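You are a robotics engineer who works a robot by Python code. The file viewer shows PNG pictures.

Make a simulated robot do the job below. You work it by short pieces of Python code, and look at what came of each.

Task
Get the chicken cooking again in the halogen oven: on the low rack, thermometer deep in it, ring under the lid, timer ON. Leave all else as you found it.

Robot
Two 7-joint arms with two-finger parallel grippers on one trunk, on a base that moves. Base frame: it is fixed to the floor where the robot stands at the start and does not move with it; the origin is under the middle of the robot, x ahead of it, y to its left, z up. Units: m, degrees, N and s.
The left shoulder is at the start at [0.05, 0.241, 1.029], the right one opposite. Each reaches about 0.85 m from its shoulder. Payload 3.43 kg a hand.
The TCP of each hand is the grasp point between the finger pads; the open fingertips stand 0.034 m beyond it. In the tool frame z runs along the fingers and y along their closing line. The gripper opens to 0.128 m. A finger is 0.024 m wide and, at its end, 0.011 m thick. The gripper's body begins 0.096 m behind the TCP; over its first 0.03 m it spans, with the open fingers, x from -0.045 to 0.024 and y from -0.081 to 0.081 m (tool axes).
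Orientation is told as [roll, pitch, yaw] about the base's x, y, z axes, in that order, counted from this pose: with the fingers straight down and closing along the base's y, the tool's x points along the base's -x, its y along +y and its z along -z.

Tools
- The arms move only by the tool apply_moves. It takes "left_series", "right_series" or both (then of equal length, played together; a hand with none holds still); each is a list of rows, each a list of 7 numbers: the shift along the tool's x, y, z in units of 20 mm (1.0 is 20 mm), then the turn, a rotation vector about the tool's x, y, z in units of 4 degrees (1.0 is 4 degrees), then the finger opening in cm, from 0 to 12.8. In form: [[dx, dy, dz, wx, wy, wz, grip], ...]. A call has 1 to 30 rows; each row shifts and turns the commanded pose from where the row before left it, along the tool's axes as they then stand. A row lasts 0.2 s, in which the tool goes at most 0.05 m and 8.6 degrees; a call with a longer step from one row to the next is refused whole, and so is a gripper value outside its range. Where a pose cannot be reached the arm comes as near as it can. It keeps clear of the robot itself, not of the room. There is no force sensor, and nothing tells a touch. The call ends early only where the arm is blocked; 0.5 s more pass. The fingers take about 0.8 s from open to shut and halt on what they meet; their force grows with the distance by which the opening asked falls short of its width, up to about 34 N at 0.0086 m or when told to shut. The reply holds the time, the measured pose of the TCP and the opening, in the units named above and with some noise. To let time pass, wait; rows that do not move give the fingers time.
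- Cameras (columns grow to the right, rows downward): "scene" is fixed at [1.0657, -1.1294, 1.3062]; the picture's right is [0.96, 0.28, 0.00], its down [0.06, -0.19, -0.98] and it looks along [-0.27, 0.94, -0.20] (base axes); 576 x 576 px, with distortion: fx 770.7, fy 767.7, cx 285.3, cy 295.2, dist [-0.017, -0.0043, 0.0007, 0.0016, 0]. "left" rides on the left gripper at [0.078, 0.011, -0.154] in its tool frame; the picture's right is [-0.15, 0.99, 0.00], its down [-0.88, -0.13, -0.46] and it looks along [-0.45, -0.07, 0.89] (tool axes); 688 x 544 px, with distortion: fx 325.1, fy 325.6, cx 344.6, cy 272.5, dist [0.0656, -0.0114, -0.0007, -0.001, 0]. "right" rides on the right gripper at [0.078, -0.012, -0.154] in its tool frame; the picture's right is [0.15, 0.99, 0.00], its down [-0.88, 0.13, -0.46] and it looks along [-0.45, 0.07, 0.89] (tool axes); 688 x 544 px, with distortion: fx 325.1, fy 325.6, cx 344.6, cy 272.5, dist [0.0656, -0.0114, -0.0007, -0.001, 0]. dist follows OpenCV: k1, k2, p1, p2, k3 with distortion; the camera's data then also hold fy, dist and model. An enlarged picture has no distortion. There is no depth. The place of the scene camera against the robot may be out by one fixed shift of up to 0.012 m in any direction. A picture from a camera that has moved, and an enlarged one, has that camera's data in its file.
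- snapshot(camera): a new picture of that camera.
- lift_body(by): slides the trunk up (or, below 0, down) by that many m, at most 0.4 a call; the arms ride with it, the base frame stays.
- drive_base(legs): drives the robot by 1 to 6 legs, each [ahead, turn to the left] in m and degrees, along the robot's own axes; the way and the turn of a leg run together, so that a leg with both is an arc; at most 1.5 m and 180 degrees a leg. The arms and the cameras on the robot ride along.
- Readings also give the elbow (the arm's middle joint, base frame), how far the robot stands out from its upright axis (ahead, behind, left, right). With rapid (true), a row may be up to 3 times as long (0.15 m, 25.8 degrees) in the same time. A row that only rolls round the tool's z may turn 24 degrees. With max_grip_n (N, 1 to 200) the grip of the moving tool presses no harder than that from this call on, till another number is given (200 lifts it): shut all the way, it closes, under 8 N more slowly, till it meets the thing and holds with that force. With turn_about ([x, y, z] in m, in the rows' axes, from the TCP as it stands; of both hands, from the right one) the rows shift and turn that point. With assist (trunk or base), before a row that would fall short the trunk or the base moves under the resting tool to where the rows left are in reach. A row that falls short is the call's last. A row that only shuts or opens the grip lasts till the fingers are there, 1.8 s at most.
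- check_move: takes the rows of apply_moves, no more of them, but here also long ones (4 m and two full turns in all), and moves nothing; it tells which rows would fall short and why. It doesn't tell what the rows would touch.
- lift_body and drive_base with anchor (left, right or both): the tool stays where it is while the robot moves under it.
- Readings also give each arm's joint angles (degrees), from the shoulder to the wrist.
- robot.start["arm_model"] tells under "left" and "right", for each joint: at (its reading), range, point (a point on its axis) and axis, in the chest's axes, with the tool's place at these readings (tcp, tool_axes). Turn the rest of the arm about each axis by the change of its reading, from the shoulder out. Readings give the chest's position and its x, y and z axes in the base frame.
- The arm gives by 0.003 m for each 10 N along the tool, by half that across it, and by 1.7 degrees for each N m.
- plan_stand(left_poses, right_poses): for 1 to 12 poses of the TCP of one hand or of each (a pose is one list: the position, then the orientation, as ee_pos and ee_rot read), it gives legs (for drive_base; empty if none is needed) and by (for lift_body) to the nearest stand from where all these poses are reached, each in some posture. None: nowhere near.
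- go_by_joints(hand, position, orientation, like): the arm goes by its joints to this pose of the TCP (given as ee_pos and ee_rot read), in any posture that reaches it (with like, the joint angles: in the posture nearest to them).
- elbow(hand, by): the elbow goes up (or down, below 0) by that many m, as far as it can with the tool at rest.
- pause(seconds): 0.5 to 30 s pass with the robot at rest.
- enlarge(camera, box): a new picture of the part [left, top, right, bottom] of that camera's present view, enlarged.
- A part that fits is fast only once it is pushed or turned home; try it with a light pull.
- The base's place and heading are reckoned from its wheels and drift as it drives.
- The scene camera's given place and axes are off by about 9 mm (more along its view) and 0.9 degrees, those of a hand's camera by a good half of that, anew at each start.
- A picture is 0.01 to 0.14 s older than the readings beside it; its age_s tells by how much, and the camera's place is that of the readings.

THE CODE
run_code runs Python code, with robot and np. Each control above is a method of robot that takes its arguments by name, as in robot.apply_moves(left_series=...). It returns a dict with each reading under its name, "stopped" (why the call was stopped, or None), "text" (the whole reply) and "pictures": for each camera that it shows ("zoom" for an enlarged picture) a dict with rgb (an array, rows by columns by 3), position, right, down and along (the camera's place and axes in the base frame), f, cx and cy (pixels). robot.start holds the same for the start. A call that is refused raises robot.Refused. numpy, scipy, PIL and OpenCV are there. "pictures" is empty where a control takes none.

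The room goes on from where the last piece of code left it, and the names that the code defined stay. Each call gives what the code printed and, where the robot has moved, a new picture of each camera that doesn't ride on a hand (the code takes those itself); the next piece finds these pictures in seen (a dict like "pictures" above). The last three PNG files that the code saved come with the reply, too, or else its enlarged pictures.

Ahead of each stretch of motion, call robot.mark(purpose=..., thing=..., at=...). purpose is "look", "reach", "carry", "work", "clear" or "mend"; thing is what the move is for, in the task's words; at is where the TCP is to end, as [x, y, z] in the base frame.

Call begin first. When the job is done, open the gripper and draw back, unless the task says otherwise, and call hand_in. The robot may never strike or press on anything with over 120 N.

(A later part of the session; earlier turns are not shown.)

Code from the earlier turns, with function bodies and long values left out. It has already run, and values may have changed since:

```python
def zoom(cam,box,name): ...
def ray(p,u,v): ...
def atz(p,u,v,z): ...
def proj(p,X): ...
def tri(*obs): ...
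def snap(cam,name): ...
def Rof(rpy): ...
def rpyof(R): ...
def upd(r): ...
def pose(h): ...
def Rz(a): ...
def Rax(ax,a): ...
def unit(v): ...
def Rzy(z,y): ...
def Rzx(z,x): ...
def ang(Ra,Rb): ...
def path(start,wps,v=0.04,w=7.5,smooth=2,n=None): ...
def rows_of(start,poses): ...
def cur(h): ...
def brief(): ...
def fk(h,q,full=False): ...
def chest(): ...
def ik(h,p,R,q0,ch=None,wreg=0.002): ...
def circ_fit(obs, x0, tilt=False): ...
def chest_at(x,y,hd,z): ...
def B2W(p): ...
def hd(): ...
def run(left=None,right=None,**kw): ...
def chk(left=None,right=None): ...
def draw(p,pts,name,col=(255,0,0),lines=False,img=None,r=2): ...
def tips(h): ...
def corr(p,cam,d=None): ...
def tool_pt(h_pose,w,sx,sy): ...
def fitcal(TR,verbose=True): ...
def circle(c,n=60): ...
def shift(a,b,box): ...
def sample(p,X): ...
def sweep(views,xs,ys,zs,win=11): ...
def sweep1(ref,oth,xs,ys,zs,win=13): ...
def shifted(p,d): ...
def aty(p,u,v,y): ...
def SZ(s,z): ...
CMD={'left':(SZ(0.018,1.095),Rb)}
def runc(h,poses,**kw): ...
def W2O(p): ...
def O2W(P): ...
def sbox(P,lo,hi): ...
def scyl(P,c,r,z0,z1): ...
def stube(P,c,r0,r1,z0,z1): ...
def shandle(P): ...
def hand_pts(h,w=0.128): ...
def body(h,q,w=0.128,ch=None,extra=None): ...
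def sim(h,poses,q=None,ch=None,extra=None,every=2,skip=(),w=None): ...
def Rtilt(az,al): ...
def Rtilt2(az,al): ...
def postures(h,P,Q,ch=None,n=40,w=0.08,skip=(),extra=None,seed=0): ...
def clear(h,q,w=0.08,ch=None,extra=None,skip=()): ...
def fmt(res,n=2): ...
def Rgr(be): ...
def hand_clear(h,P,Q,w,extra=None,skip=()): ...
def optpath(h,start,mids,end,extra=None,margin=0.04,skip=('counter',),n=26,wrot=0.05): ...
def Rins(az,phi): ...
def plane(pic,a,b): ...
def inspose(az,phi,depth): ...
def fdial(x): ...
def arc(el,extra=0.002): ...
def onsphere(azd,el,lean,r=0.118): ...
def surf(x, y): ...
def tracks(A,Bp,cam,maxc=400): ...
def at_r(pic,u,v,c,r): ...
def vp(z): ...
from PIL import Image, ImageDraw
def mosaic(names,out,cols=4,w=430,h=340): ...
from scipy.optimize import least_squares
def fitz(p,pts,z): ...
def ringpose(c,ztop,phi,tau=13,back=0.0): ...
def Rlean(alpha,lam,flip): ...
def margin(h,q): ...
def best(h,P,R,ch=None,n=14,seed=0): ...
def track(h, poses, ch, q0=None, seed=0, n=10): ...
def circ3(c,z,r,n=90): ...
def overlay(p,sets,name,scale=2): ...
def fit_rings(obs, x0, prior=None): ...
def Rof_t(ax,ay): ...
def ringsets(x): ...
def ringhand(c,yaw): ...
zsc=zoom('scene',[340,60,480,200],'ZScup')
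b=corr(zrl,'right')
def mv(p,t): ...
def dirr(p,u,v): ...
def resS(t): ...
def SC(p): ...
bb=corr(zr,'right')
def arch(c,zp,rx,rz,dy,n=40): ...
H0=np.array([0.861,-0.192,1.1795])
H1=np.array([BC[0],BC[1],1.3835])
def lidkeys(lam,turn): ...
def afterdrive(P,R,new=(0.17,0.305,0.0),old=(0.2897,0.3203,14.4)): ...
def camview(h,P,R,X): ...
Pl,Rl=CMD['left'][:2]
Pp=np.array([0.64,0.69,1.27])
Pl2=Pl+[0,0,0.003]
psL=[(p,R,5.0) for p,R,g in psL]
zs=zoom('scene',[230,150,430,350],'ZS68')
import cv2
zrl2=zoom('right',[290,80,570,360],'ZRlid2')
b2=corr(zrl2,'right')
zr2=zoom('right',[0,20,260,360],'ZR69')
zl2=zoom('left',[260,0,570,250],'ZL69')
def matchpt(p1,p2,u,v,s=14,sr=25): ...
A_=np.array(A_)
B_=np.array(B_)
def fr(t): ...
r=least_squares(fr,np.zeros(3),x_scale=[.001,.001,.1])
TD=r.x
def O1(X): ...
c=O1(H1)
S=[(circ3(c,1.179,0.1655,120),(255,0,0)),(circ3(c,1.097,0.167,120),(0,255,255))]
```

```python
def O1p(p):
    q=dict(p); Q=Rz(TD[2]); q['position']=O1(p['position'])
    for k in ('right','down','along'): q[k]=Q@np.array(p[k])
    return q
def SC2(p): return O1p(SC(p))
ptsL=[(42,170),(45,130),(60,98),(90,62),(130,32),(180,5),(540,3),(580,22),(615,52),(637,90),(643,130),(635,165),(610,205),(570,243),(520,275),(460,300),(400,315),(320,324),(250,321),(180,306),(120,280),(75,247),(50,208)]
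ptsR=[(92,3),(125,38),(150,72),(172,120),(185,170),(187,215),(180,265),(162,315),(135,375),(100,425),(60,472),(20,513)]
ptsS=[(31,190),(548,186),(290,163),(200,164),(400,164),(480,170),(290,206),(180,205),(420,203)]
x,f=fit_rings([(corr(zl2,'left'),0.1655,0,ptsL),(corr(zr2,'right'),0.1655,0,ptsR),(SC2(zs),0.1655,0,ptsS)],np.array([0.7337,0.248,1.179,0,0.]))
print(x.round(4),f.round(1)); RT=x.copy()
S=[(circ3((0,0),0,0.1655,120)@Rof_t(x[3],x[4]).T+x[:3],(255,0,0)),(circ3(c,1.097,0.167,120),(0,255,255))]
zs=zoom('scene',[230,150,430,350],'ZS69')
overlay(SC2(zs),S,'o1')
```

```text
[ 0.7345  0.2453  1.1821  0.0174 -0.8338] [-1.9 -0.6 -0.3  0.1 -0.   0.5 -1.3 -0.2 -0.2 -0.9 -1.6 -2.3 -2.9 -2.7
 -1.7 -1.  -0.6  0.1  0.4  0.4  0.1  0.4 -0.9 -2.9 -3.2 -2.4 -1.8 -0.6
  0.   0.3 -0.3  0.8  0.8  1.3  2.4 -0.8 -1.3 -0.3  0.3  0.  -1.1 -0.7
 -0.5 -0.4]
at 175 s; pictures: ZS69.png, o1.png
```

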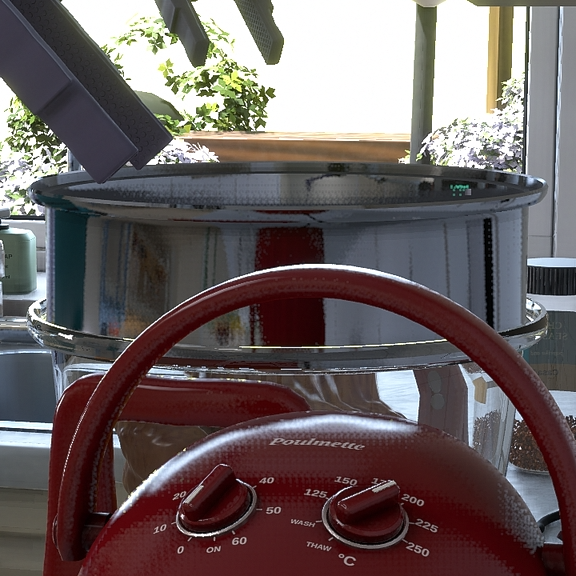

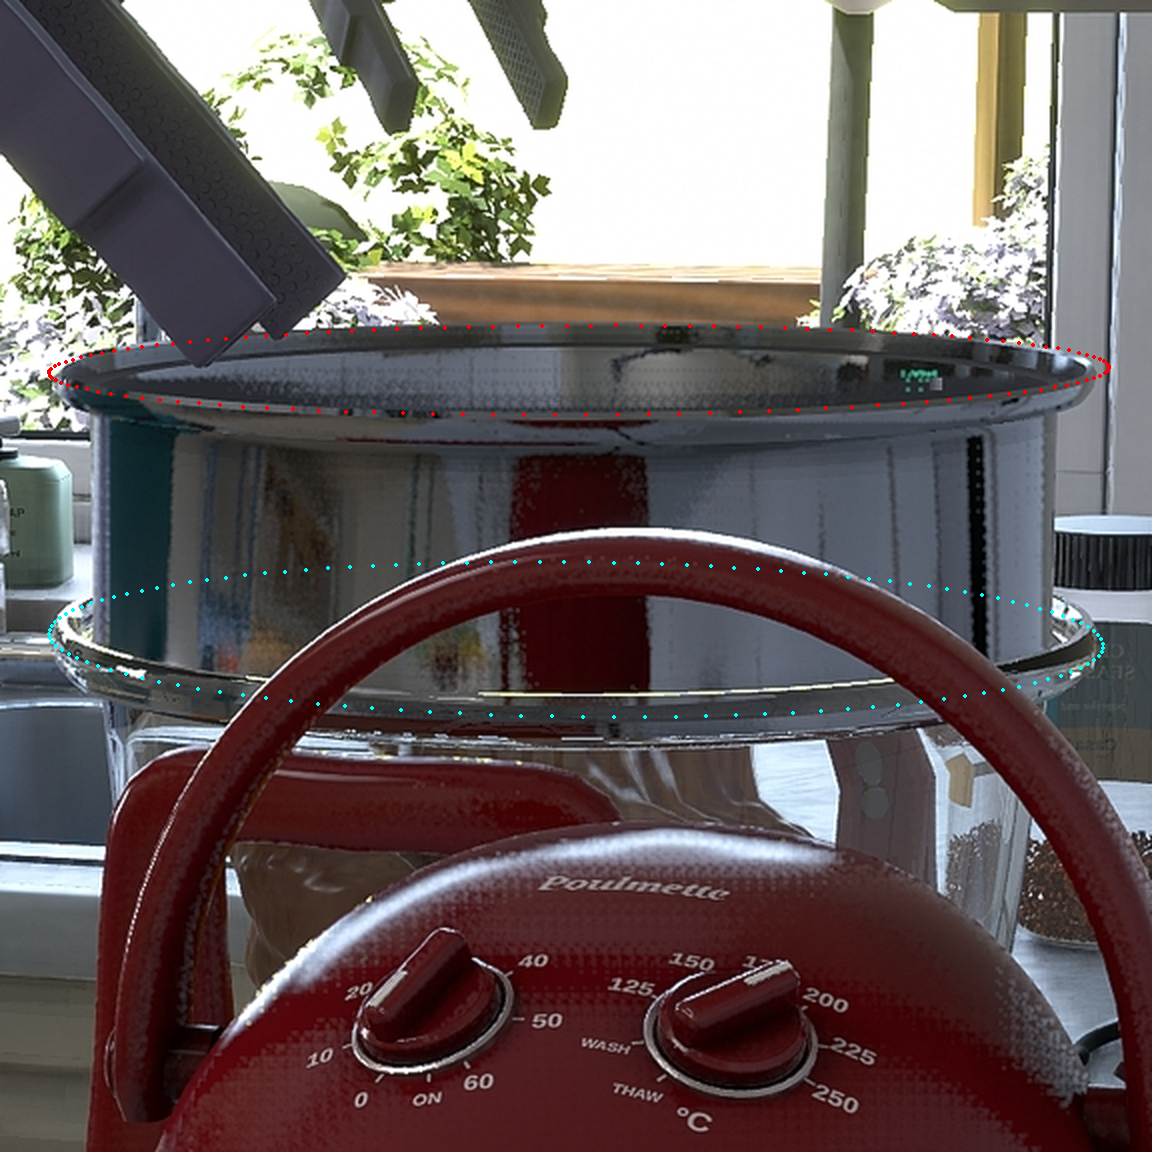

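```python
z1=zoom('scene',[225,195,310,280],'Za'); z2=zoom('scene',[350,195,435,280],'Zb')
S=[(circ3((0.7345,0.2455),1.181,0.1635,240),(255,0,0)),(circ3(c,1.099,0.165,240),(0,255,255))]
overlay(SC2(z1),S,'o1',scale=1); overlay(SC2(z2),S,'o2',scale=1)
M=Image.new('RGB',(1152,576)); M.paste(Image.open('o1.png'),(0,0)); M.paste(Image.open('o2.png'),(576,0)); M.save('m1.png')
z3=zoom('left',[280,110,540,230],'Zc')
```

```text
at 175 s; pictures: o2.png, m1.png, Zc.png
```

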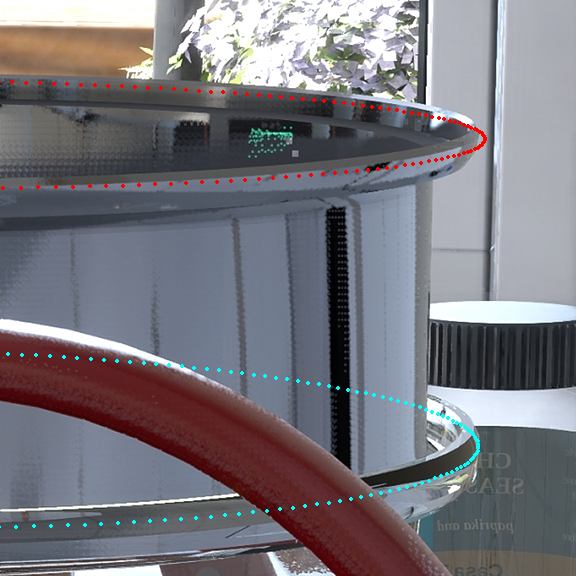

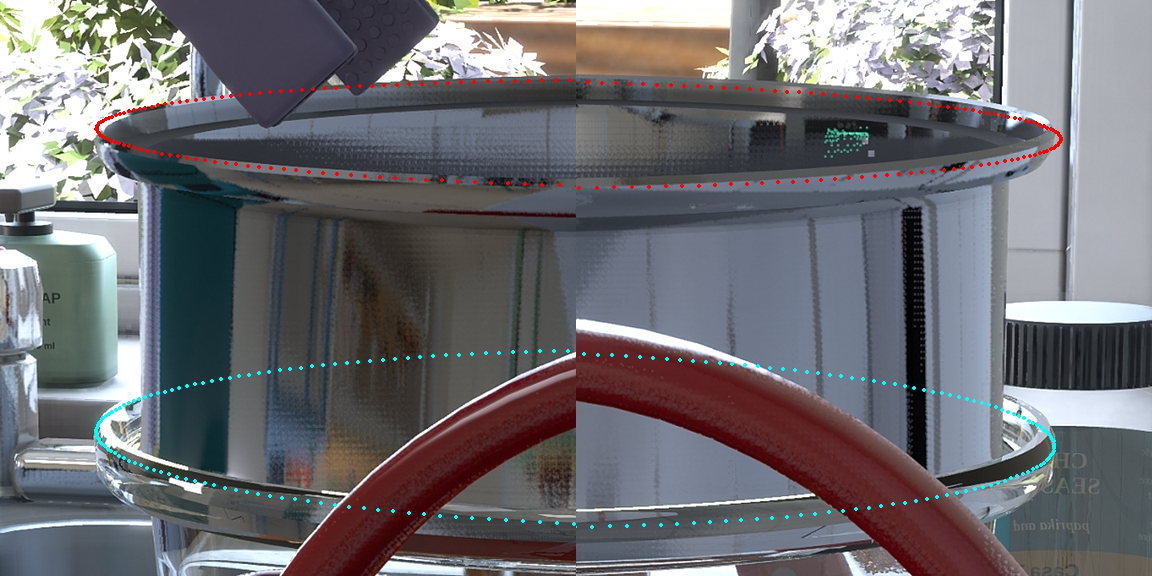

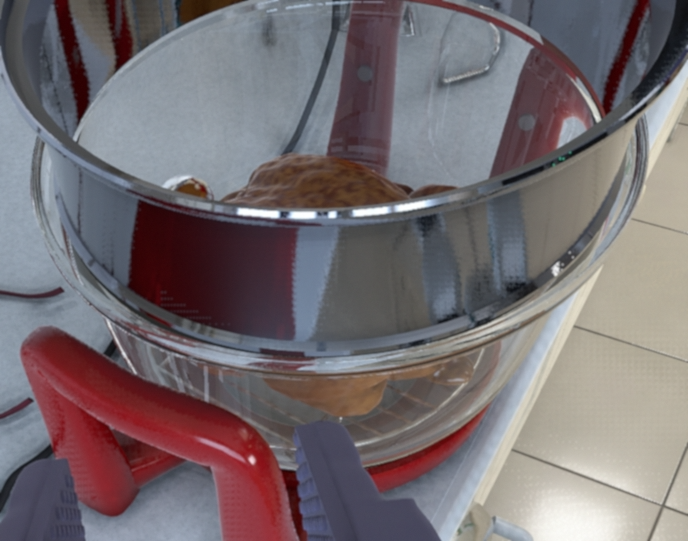

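```python
H0n=np.array([0.857,-0.194,1.179]); Rg=Rlean(0.4,62,True)
CMD['right']=pose('right')
pre=H0n-0.075*Rg[:,2]+[0,0,0.012]
ps=path(cur('right'),[(np.array([0.765,-0.18,1.24]),Rlean(1,56,True),7),(pre,Rg,7),(H0n,Rg,5.5)],v=0.035)
print(len(ps)); sim('right',ps,every=1); chk(right=ps)
```

```text
8
0 [ 0.724 -0.09   1.244] [125  72 -97 100 -92  74  24] e0.000 el [ 0.32 -0.22  1.29] handle/finger 0.069 dome/finger 0.090
1 [ 0.738 -0.12   1.243] [124  75 -97  98 -94  69  21] e0.000 el [ 0.31 -0.23  1.28] handle/finger 0.045 dome/finger 0.089
2 [ 0.751 -0.149  1.241] [122  77 -98  95 -96  63  18] e0.000 el [ 0.3  -0.23  1.27] handle/finger 0.028 dome/finger 0.089
3 [ 0.768 -0.175  1.236] [120  78 -99  93 -97  55  16] e0.000 el [ 0.3  -0.23  1.26] handle/finger 0.022 dome/finger 0.086
4 [ 0.791 -0.19   1.225] [ 117   78 -100   90  -98   47   15] e0.000 el [ 0.3  -0.23  1.26] handle/finger 0.018 dome/finger 0.076
5 [ 0.817 -0.194  1.207] [ 113   75 -102   85  -98   40   14] e0.000 el [ 0.32 -0.23  1.26] handle/finger 0.012 dome/finger 0.059
6 [ 0.844 -0.194  1.189] [ 110   71 -102   80  -97   36   13] e0.000 el [ 0.34 -0.22  1.26] handle/finger 0.009 dome/finger 0.040
7 [ 0.857 -0.194  1.179] [ 108   68 -103   76  -95   34   12] e0.000 el [ 0.35 -0.21  1.26] handle/finger 0.007 dome/finger 0.031
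8 rows: every row is in reach
at 175 s; pictures: scene
```

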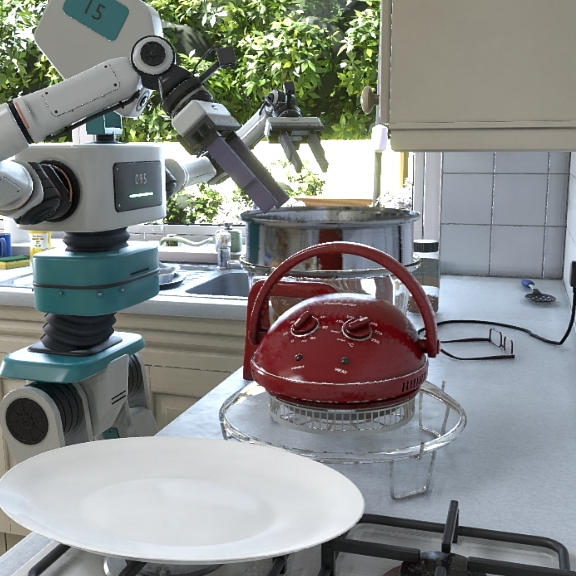

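```python
runc('right',ps)
pR=snap('right','R70'); zs=zoom('scene',[210,180,490,460],'ZS70')
```

```text
right [ 0.8563 -0.1917  1.1787] [-0.6, 62.2, -179.8] w 0.0553 dev [-0.7  2.3 -0.3] 0.5
at 177 s; pictures: scene, R70.png, ZS70.png
```

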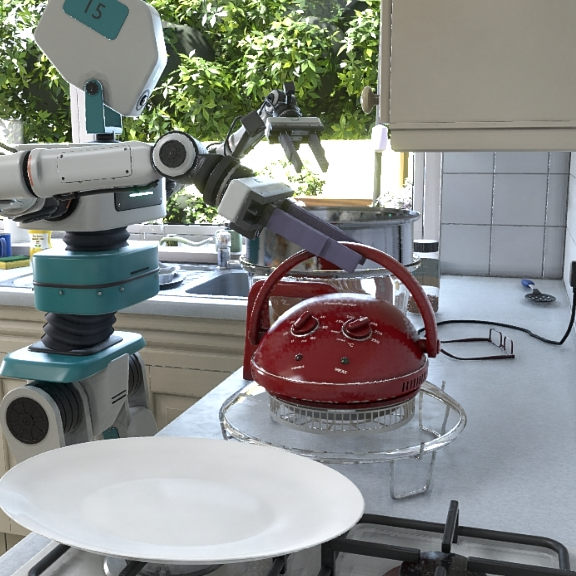

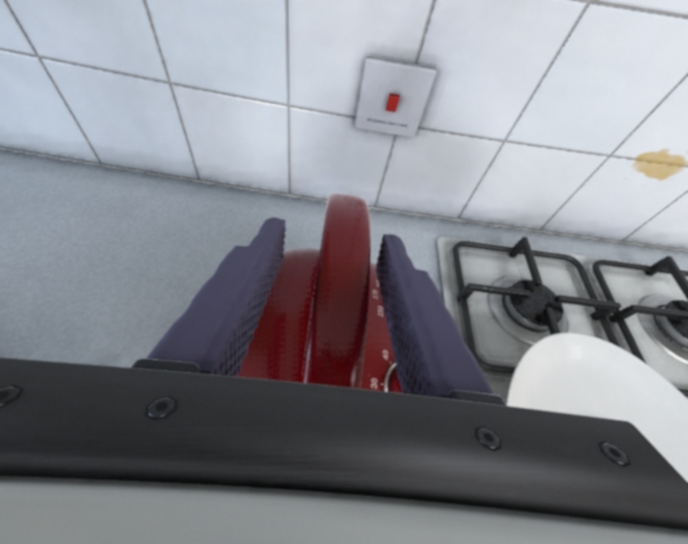

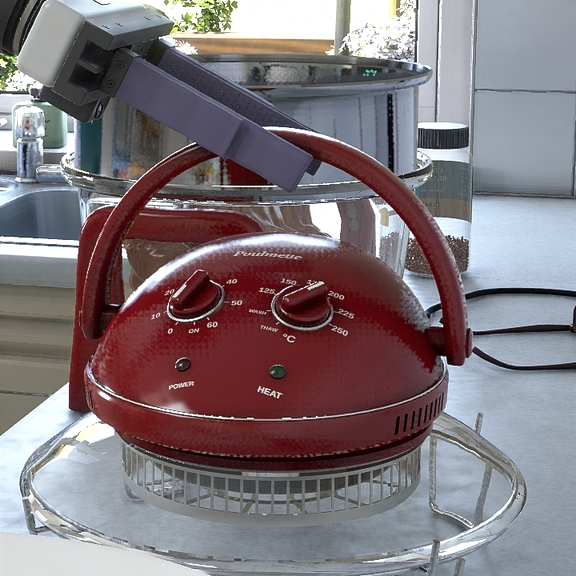

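```python
G0=H0n+[0.003,-0.006,0.0]
runc('right',[(G0,Rg,4.5),(G0,Rg,0)])
brief()
pR=snap('right','R71'); zs=zoom('scene',[210,180,490,460],'ZS71')
```

```text
right [ 0.8602 -0.199   1.1797] [-0.7, 62.2, 179.7] w 0.0267 dev [0.2 1.  0.7] 0.4
left [0.6021, 0.5794, 1.2714] [0.1, 56.0, 126.1] w 0.0501 q [131.1, 86.0, -97.0, 113.0, -52.5, 67.2, -21.0] el [0.2568, 0.8563, 1.25]
right [0.8602, -0.199, 1.1797] [-0.7, 62.2, 179.7] w 0.0267 q [106.3, 68.1, -100.9, 74.7, -94.2, 33.9, 10.3] el [0.352, -0.2127, 1.2591]
base [0.1725, 0.3074, -0.3] chest [0.1756, 0.3111, 1.2244] t 177.9 stopped None
at 178 s; pictures: scene, R71.png, ZS71.png
```

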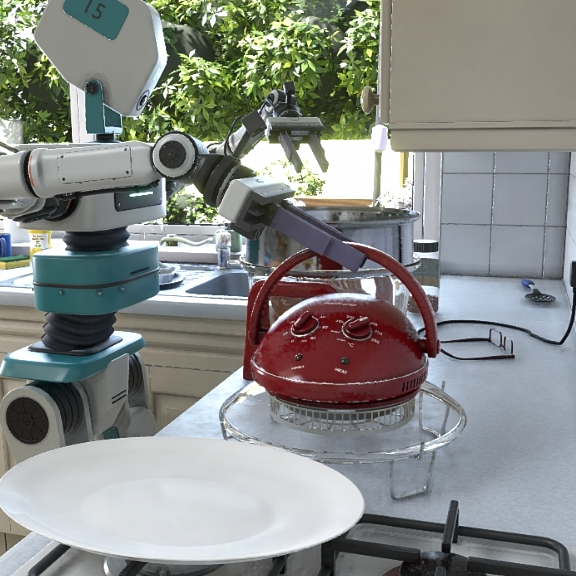

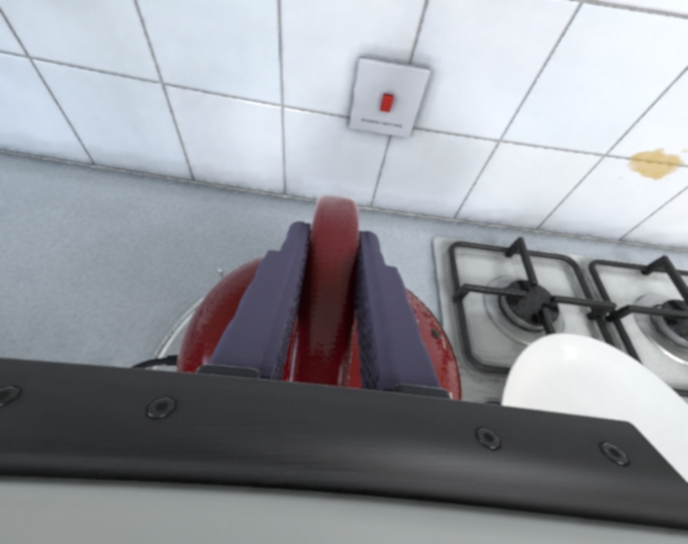

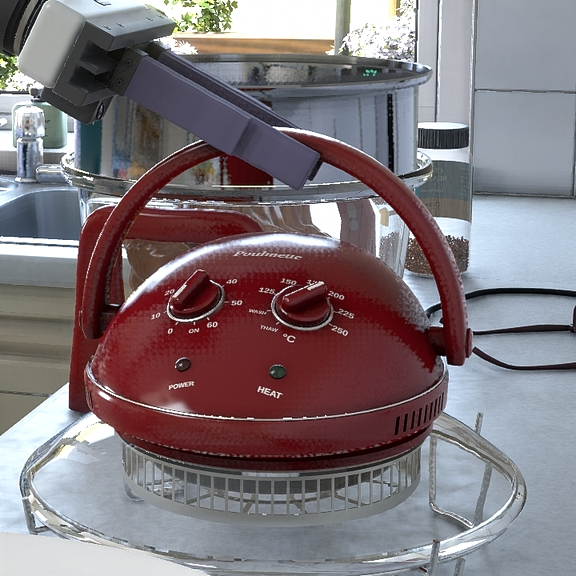

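```python
robot.mark(purpose='carry',thing='lid',at=[0.7345,0.2415,1.385])
runc('right',[(G0+[0,0,z],Rg,0) for z in (0.008,0.02,0.035,0.045)])
zs2=zoom('scene',[210,180,490,460],'ZS72'); pR=snap('right','R72')
```

```text
right [ 0.8623 -0.2025  1.2151] [0.1, 61.3, -179.6] w 0.0267 dev [ 2.3 -2.5 -8.9] 0.7
at 179 s; pictures: scene, ZS72.png, R72.png
```

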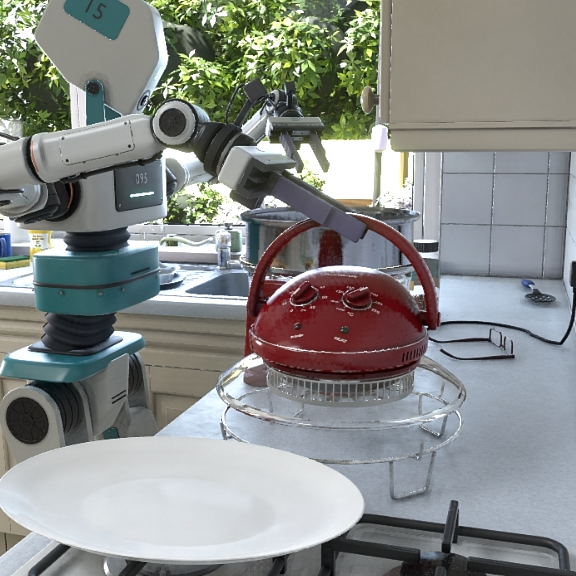

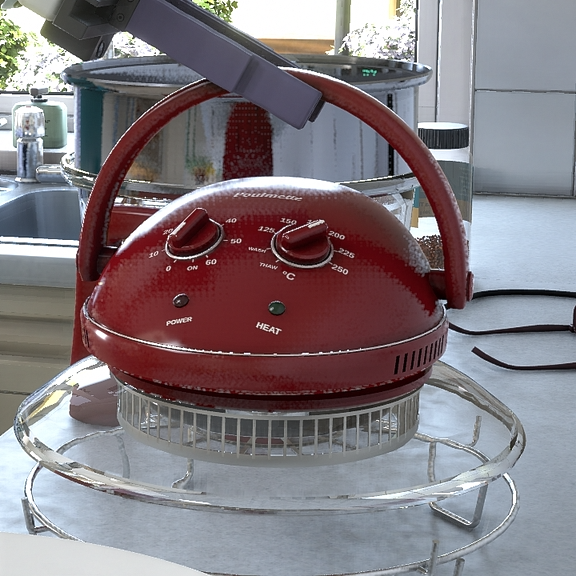

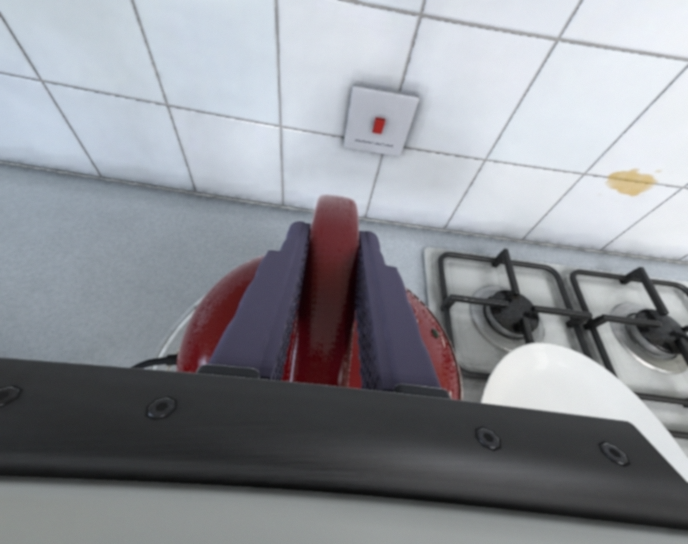

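```python
St=(G0+[0,0,0.045],Rg,0)
Dp=np.array([0.735,-0.115,1.432])
ps=path(St,[(np.array([0.85,-0.198,1.30]),Rg,0),(np.array([0.795,-0.17,1.41]),Rg,0),(Dp,Rg,0)],v=0.028)
print(len(ps)); chk(right=ps)
runc('right',ps); brief()
pL=snap('left','L73'); pR=snap('right','R73')
```

```text
12
12 rows: every row is in reach
right [ 0.7366 -0.1179  1.4271] [0.6, 61.6, -179.4] w 0.0267 dev [ 1.6 -2.9 -4.9] 0.6
left [0.6048, 0.5792, 1.272] [0.2, 55.8, 126.0] w 0.0501 q [131.1, 86.0, -97.0, 113.0, -52.4, 67.2, -21.0] el [0.2568, 0.8563, 1.25]
right [0.7366, -0.1179, 1.4271] [0.6, 61.6, -179.4] w 0.0267 q [137.1, 64.5, -91.3, 85.4, -95.1, 75.0, 21.1] el [0.3252, -0.2014, 1.3347]
base [0.1725, 0.3074, -0.3] chest [0.1774, 0.3077, 1.2247] t 182.2 stopped None
at 182 s; pictures: scene, L73.png, R73.png
```

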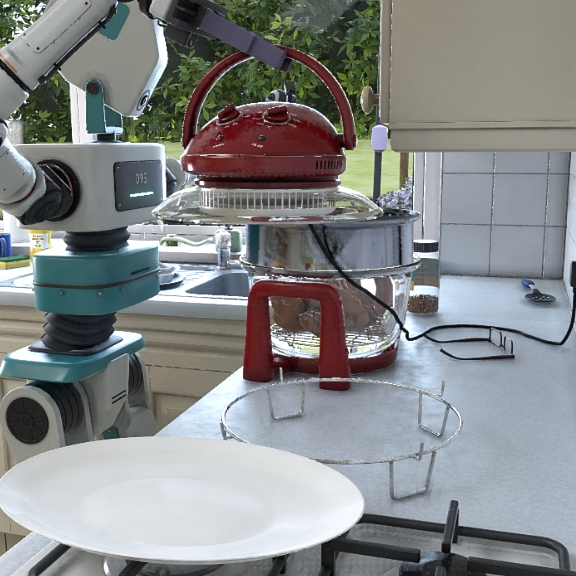

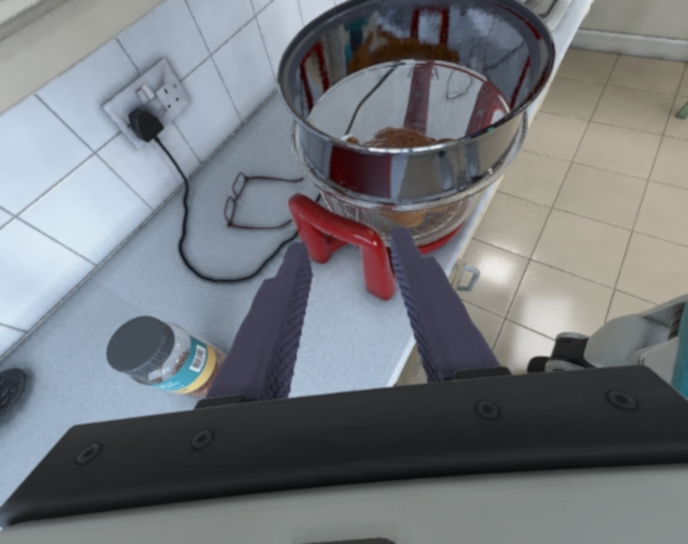

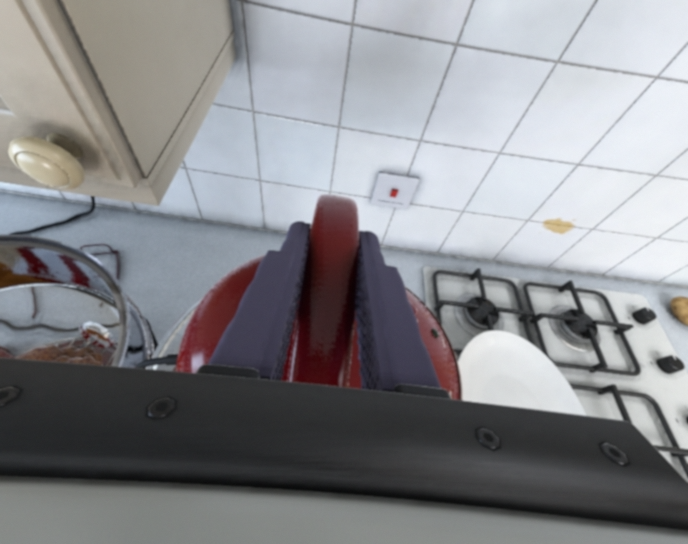

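```python
zs3=zoom('scene',[250,130,480,360],'ZS73'); zr3=zoom('right',[0,110,260,380],'ZR73'); zl3=zoom('left',[130,0,480,290],'ZL73')
```

```text
at 182 s; pictures: ZS73.png, ZR73.png, ZL73.png
```

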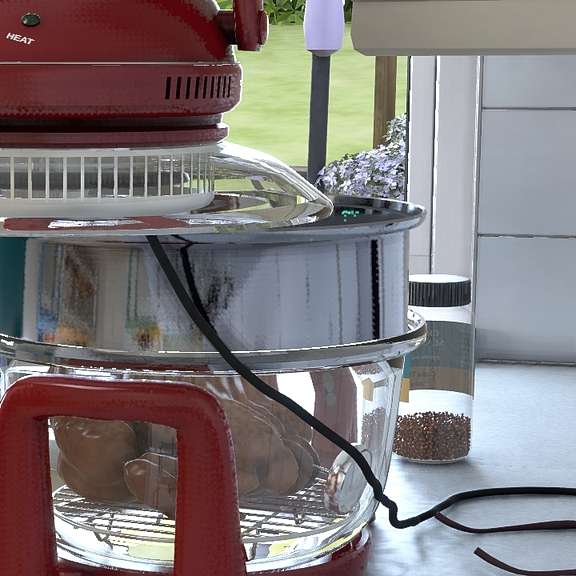

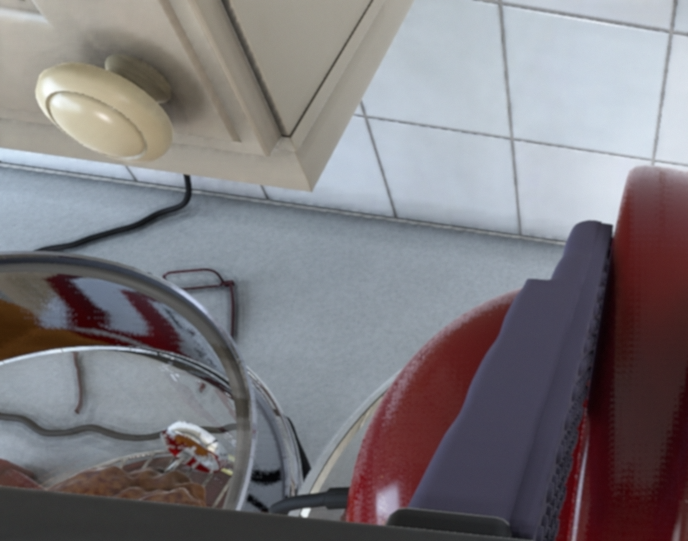

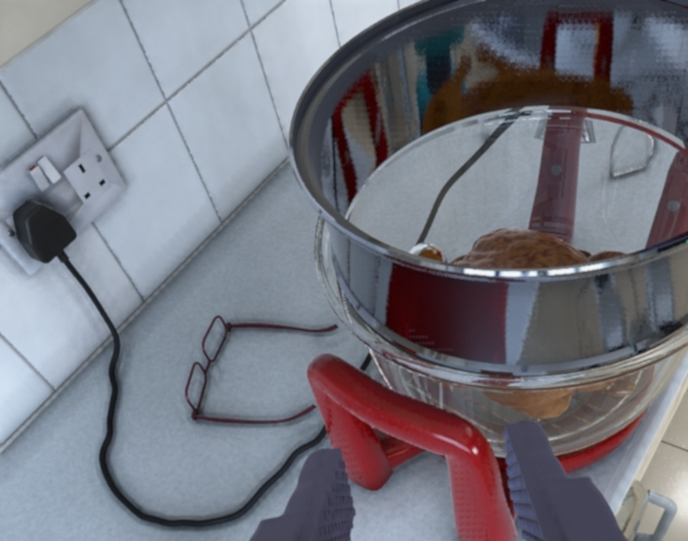

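```python
b3=corr(zr3,'right'); sc2=SC2(zsc)
for nm,u1,u2 in (('door corner',(267,156),(166,261)),('pelmet corner',(312,190),(228,380)),('knob',(88,122),(86,165))):
    print(nm,tri((b3,*u1),(sc2,*u2)))
qR=np.array([137.1,64.5,-91.3,85.4,-95.1,75.0,21.1]); chn=chest_at(0.1725,0.3074,-0.3,1.2245)
for turn in (-25,-35,-45):
    ks=[(np.array([0.71,-0.04,1.43]),Rz(turn*0.6)@Rg),(np.array([0.70,0.06,1.43]),Rz(turn)@Rg),(np.array([0.71,0.16,1.428]),Rz(turn)@Rg),(np.array([0.73,0.243,1.42]),Rz(turn)@Rg),(np.array([0.733,0.243,1.386]),Rz(turn)@Rg)]
    r=track('right',ks,chn,q0=qR)
    print(turn,None if r is None else (round(r[0]),[q.round().astype(int).tolist() for q in r[1]]))
    chk(right=[(P,R,0) for P,R in ks])
```

```text
door corner (array([0.8571, 0.0566, 1.3365]), array([0.001, 0.001]))
pelmet corner (array([0.8804, 0.059 , 1.2935]), array([0.0004, 0.0004]))
knob (array([0.8211, 0.09  , 1.3744]), array([0.0031, 0.0031]))
-25 (14, [[141, 55, -94, 98, -107, 87, 52], [142, 36, -96, 96, -108, 99, 73], [140, 20, -95, 87, -107, 101, 80], [138, 4, -95, 73, -107, 100, 81], [135, 6, -97, 78, -108, 100, 87]])
5 rows: every row is in reach
-35 (7, [[141, 52, -95, 97, -110, 91, 58], [141, 30, -97, 91, -109, 106, 79], [139, 13, -96, 79, -108, 108, 84], [137, -3, -97, 62, -109, 107, 83], [134, -1, -98, 69, -109, 107, 89]])
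5 rows: every row is in reach
-45 (1, [[141, 48, -97, 96, -112, 95, 63], [140, 24, -99, 84, -111, 113, 84], [138, 6, -99, 70, -109, 114, 87], [135, -11, -100, 48, -110, 112, 83], [133, -9, -100, 56, -110, 112, 89]])
5 rows: every row is in reach
at 182 s; pictures: scene
```

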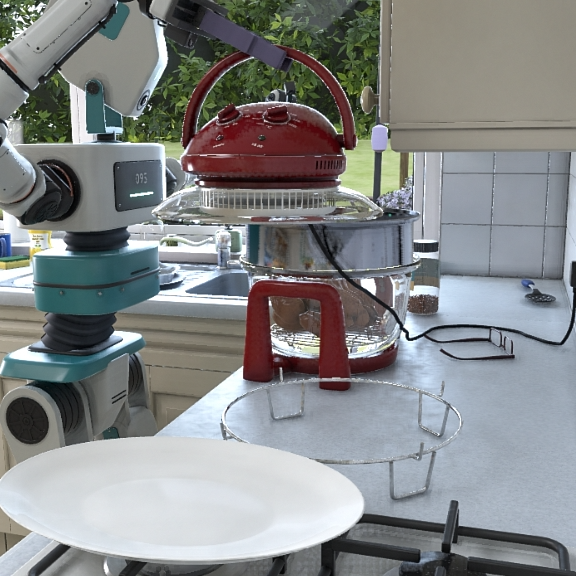

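```python
Rt=Rz(-35)@Rg
Gh=np.array([0.729,0.238,1.422])
ps=path((Dp,Rg,0),[(np.array([0.718,-0.05,1.434]),Rz(-20)@Rg,0),(np.array([0.708,0.05,1.434]),Rt,0),(np.array([0.712,0.16,1.43]),Rt,0),(Gh,Rt,0)],v=0.026,w=6)
print(len(ps)); chk(right=ps)
runc('right',ps); brief()
zs4=zoom('scene',[220,60,480,320],'ZS74'); zl4=zoom('left',[130,0,580,290],'ZL74'); pR=snap('right','R74')
```

```text
16
16 rows: every row is in reach
right [0.731  0.2375 1.4181] [-0.4, 61.4, 145.5] w 0.0267 dev [ 2.  -0.5 -3.9] 0.8
left [0.6037, 0.5791, 1.2704] [0.2, 55.9, 126.2] w 0.0501 q [131.3, 85.8, -96.9, 112.8, -52.4, 67.4, -20.8] el [0.261, 0.8592, 1.2503]
right [0.731, 0.2375, 1.4181] [-0.4, 61.4, 145.5] w 0.0267 q [141.6, -1.7, -103.7, 64.5, -100.3, 102.5, 84.9] el [0.4185, 0.0963, 1.4641]
base [0.1725, 0.3074, -0.3] chest [0.1763, 0.3091, 1.2231] t 186.0 stopped None
at 186 s; pictures: scene, ZS74.png, ZL74.png, R74.png
```

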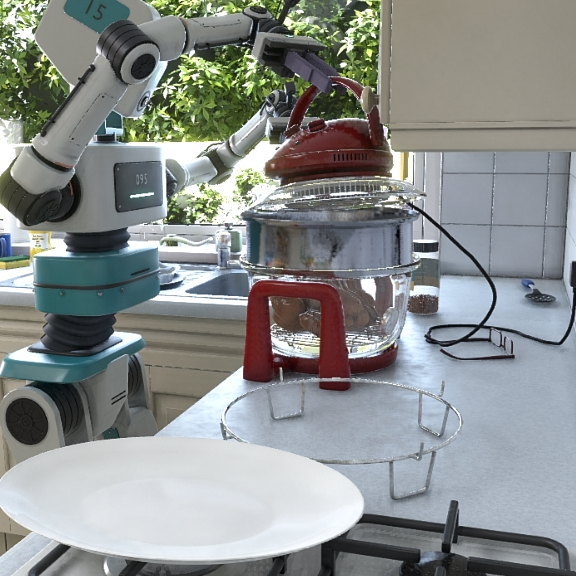

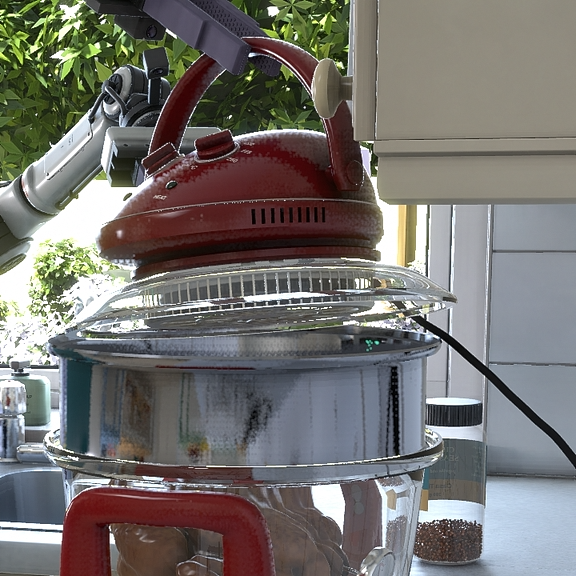

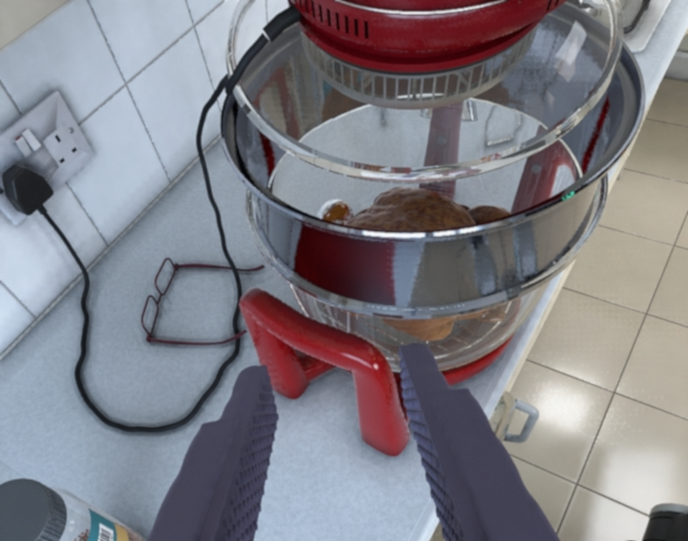

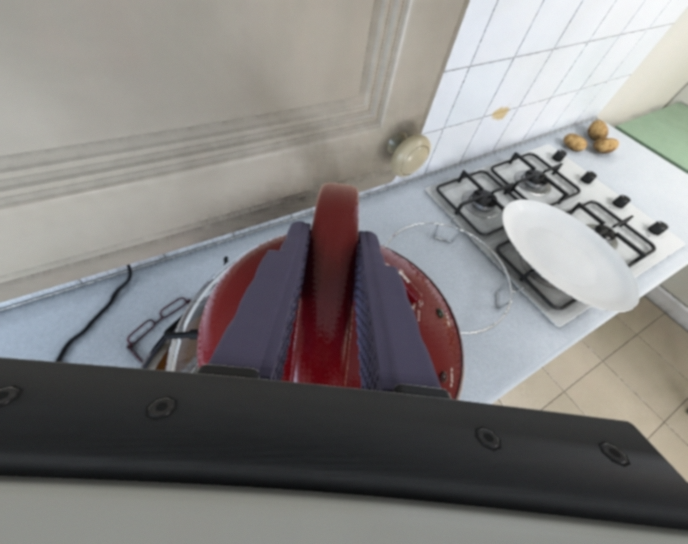

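```python
zs5=zoom('scene',[232,105,442,315],'ZS75'); zl5=zoom('left',[265,0,565,200],'ZL75')
S=[(circ3((0.7345,0.2455),1.181,0.1635,120),(255,0,0)),(circ3(c,1.099,0.165,120),(0,255,255))]
overlay(SC2(zs5),S,'o1'); overlay(corr(zl5,'left'),S,'o2')
```

```text
at 186 s; pictures: ZL75.png, o1.png, o2.png
```

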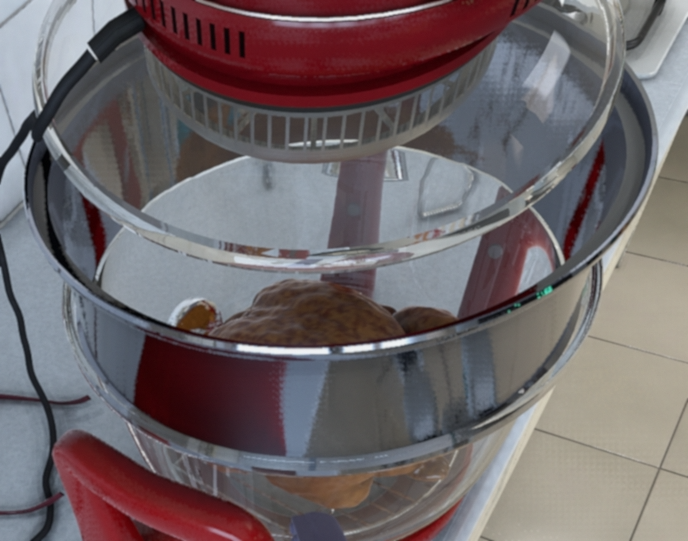

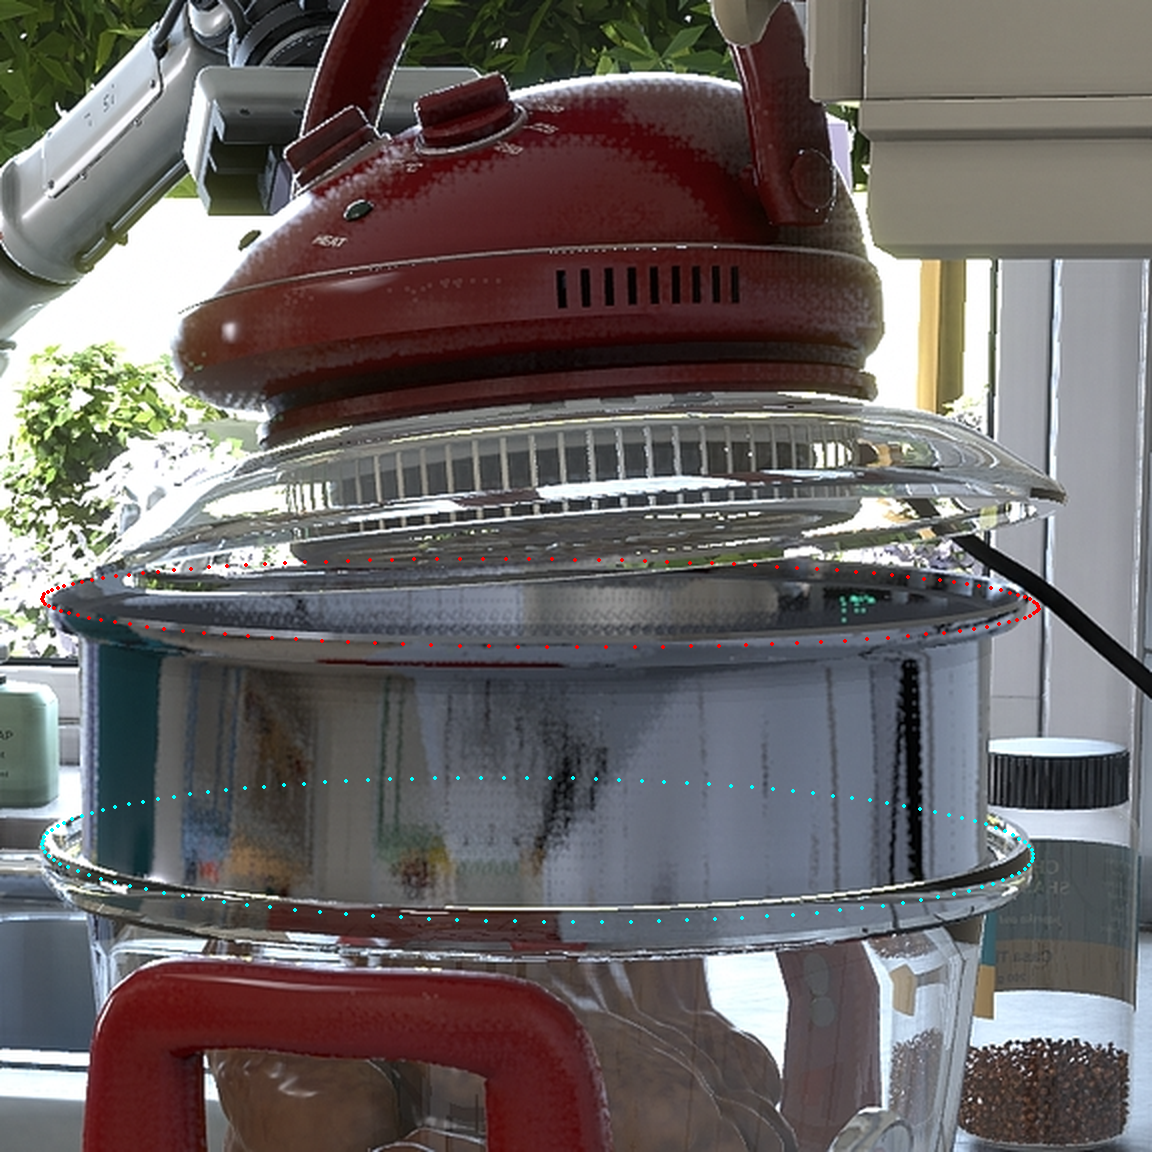

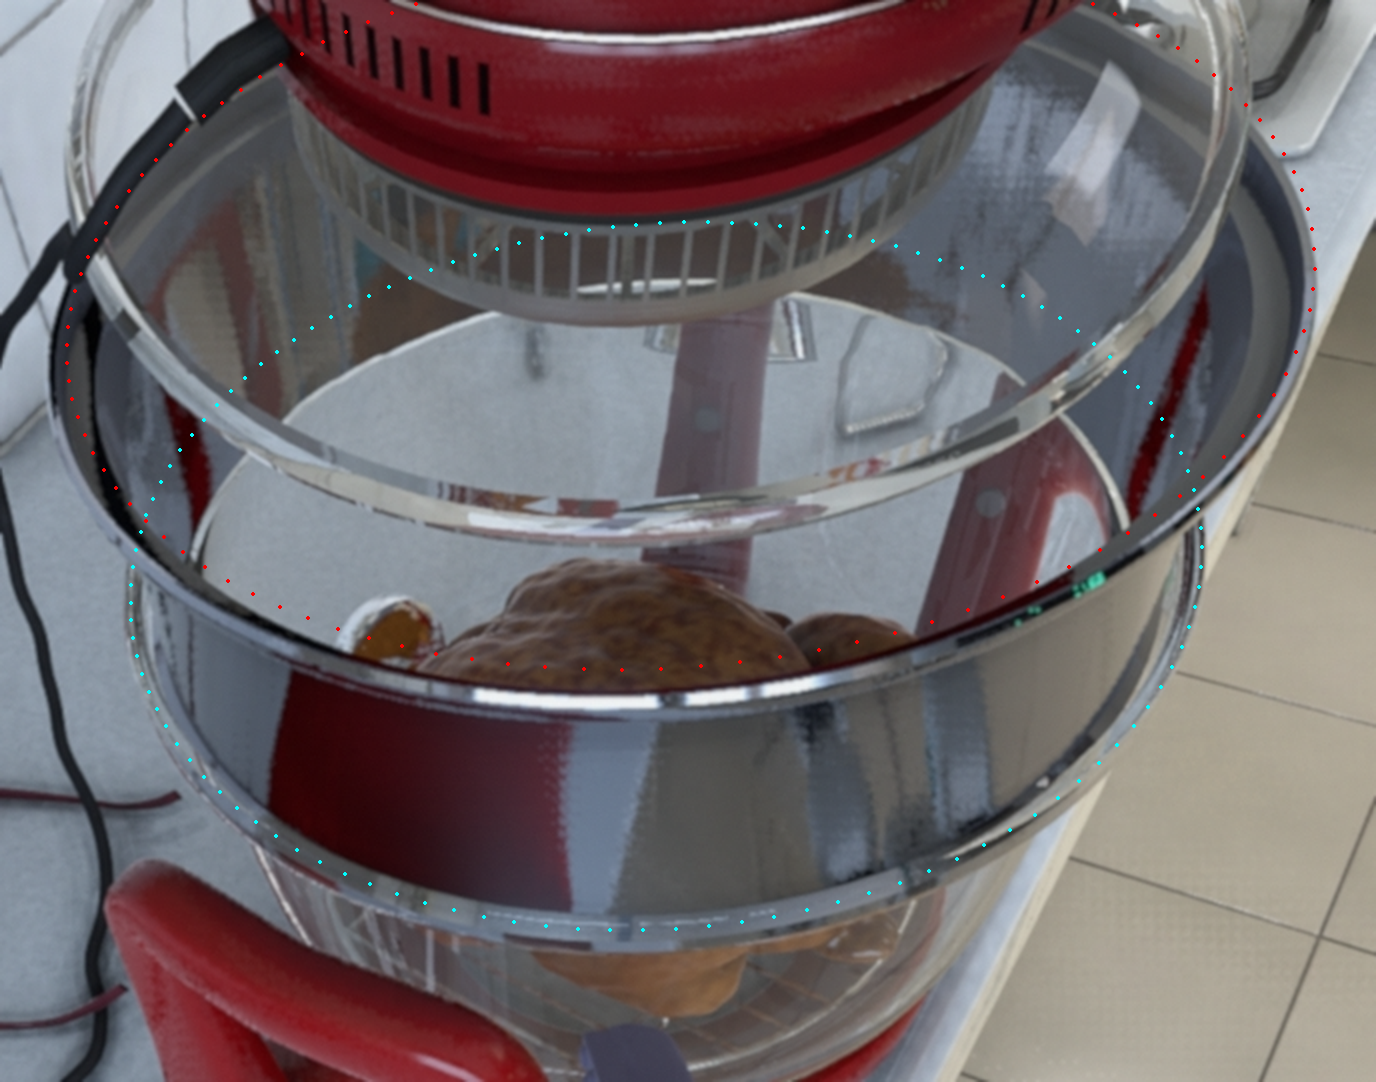

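```python
a5=corr(zl5,'left'); s5=SC2(zs5)
rl=[(25,185),(30,230),(55,268),(100,305),(150,329),(220,349),(300,357),(380,354),(450,340),(520,314),(580,277),(630,227),(653,175),(657,130),(648,100),(630,72)]
rs=[(22,299),(516,301),(280,316),(150,312),(420,314),(470,287),(60,288)]
xr,f=fit_rings([(a5,0.1635,0,rl),(s5,0.1635,0,rs)],np.array([0.7345,0.257,1.183,0,0.])); print('ring',xr.round(4),f.round(1))
ll=[(43,8),(33,60),(33,100),(45,145),(80,195),(130,232),(200,259),(290,272),(380,266),(460,240),(530,205),(585,155),(615,100),(626,50),(621,5)]
ls=[(533,249),(48,292),(110,297),(200,292),(300,285),(400,274),(480,263)]
xl,f=fit_rings([(a5,0.1565,0,ll),(s5,0.1565,0,ls)],np.array([0.745,0.235,1.205,0,-5.])); print('lid',xl.round(4),f.round(1))
def cs(x,r,h=0): return circ3((0,0),h,r,120)@Rof_t(x[3],x[4]).T+x[:3]
S=[(cs(xr,0.1635),(255,0,0)),(cs(xr,0.1565,-0.088),(0,255,0)),(circ3(c,1.099,0.165,120),(0,255,255)),(cs(xl,0.1565),(255,255,0))]
overlay(s5,S,'o1'); overlay(a5,S,'o2')
```

```text
ring [ 0.7306  0.2581  1.1818 -0.5558 -0.5753] [-0.3  1.2  0.2 -0.4 -0.8 -0.6 -0.4  0.4  0.7  0.7  0.2  0.1 -0.6  0.2
  0.2 -0.1  0.3  1.1 -0.3 -1.2  0.7  0.4 -0.1]
lid [ 0.7543  0.2225  1.1983 -1.918  -5.3632] [ 7.  -0.1 -2.3 -1.6  0.6  2.   2.3  2.   1.2 -1.7 -2.4 -2.7 -0.4  5.2
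 10.1  5.5  1.6  2.   2.1  2.1  0.4 -1.7]
at 186 s; pictures: o1.png, o2.png
```

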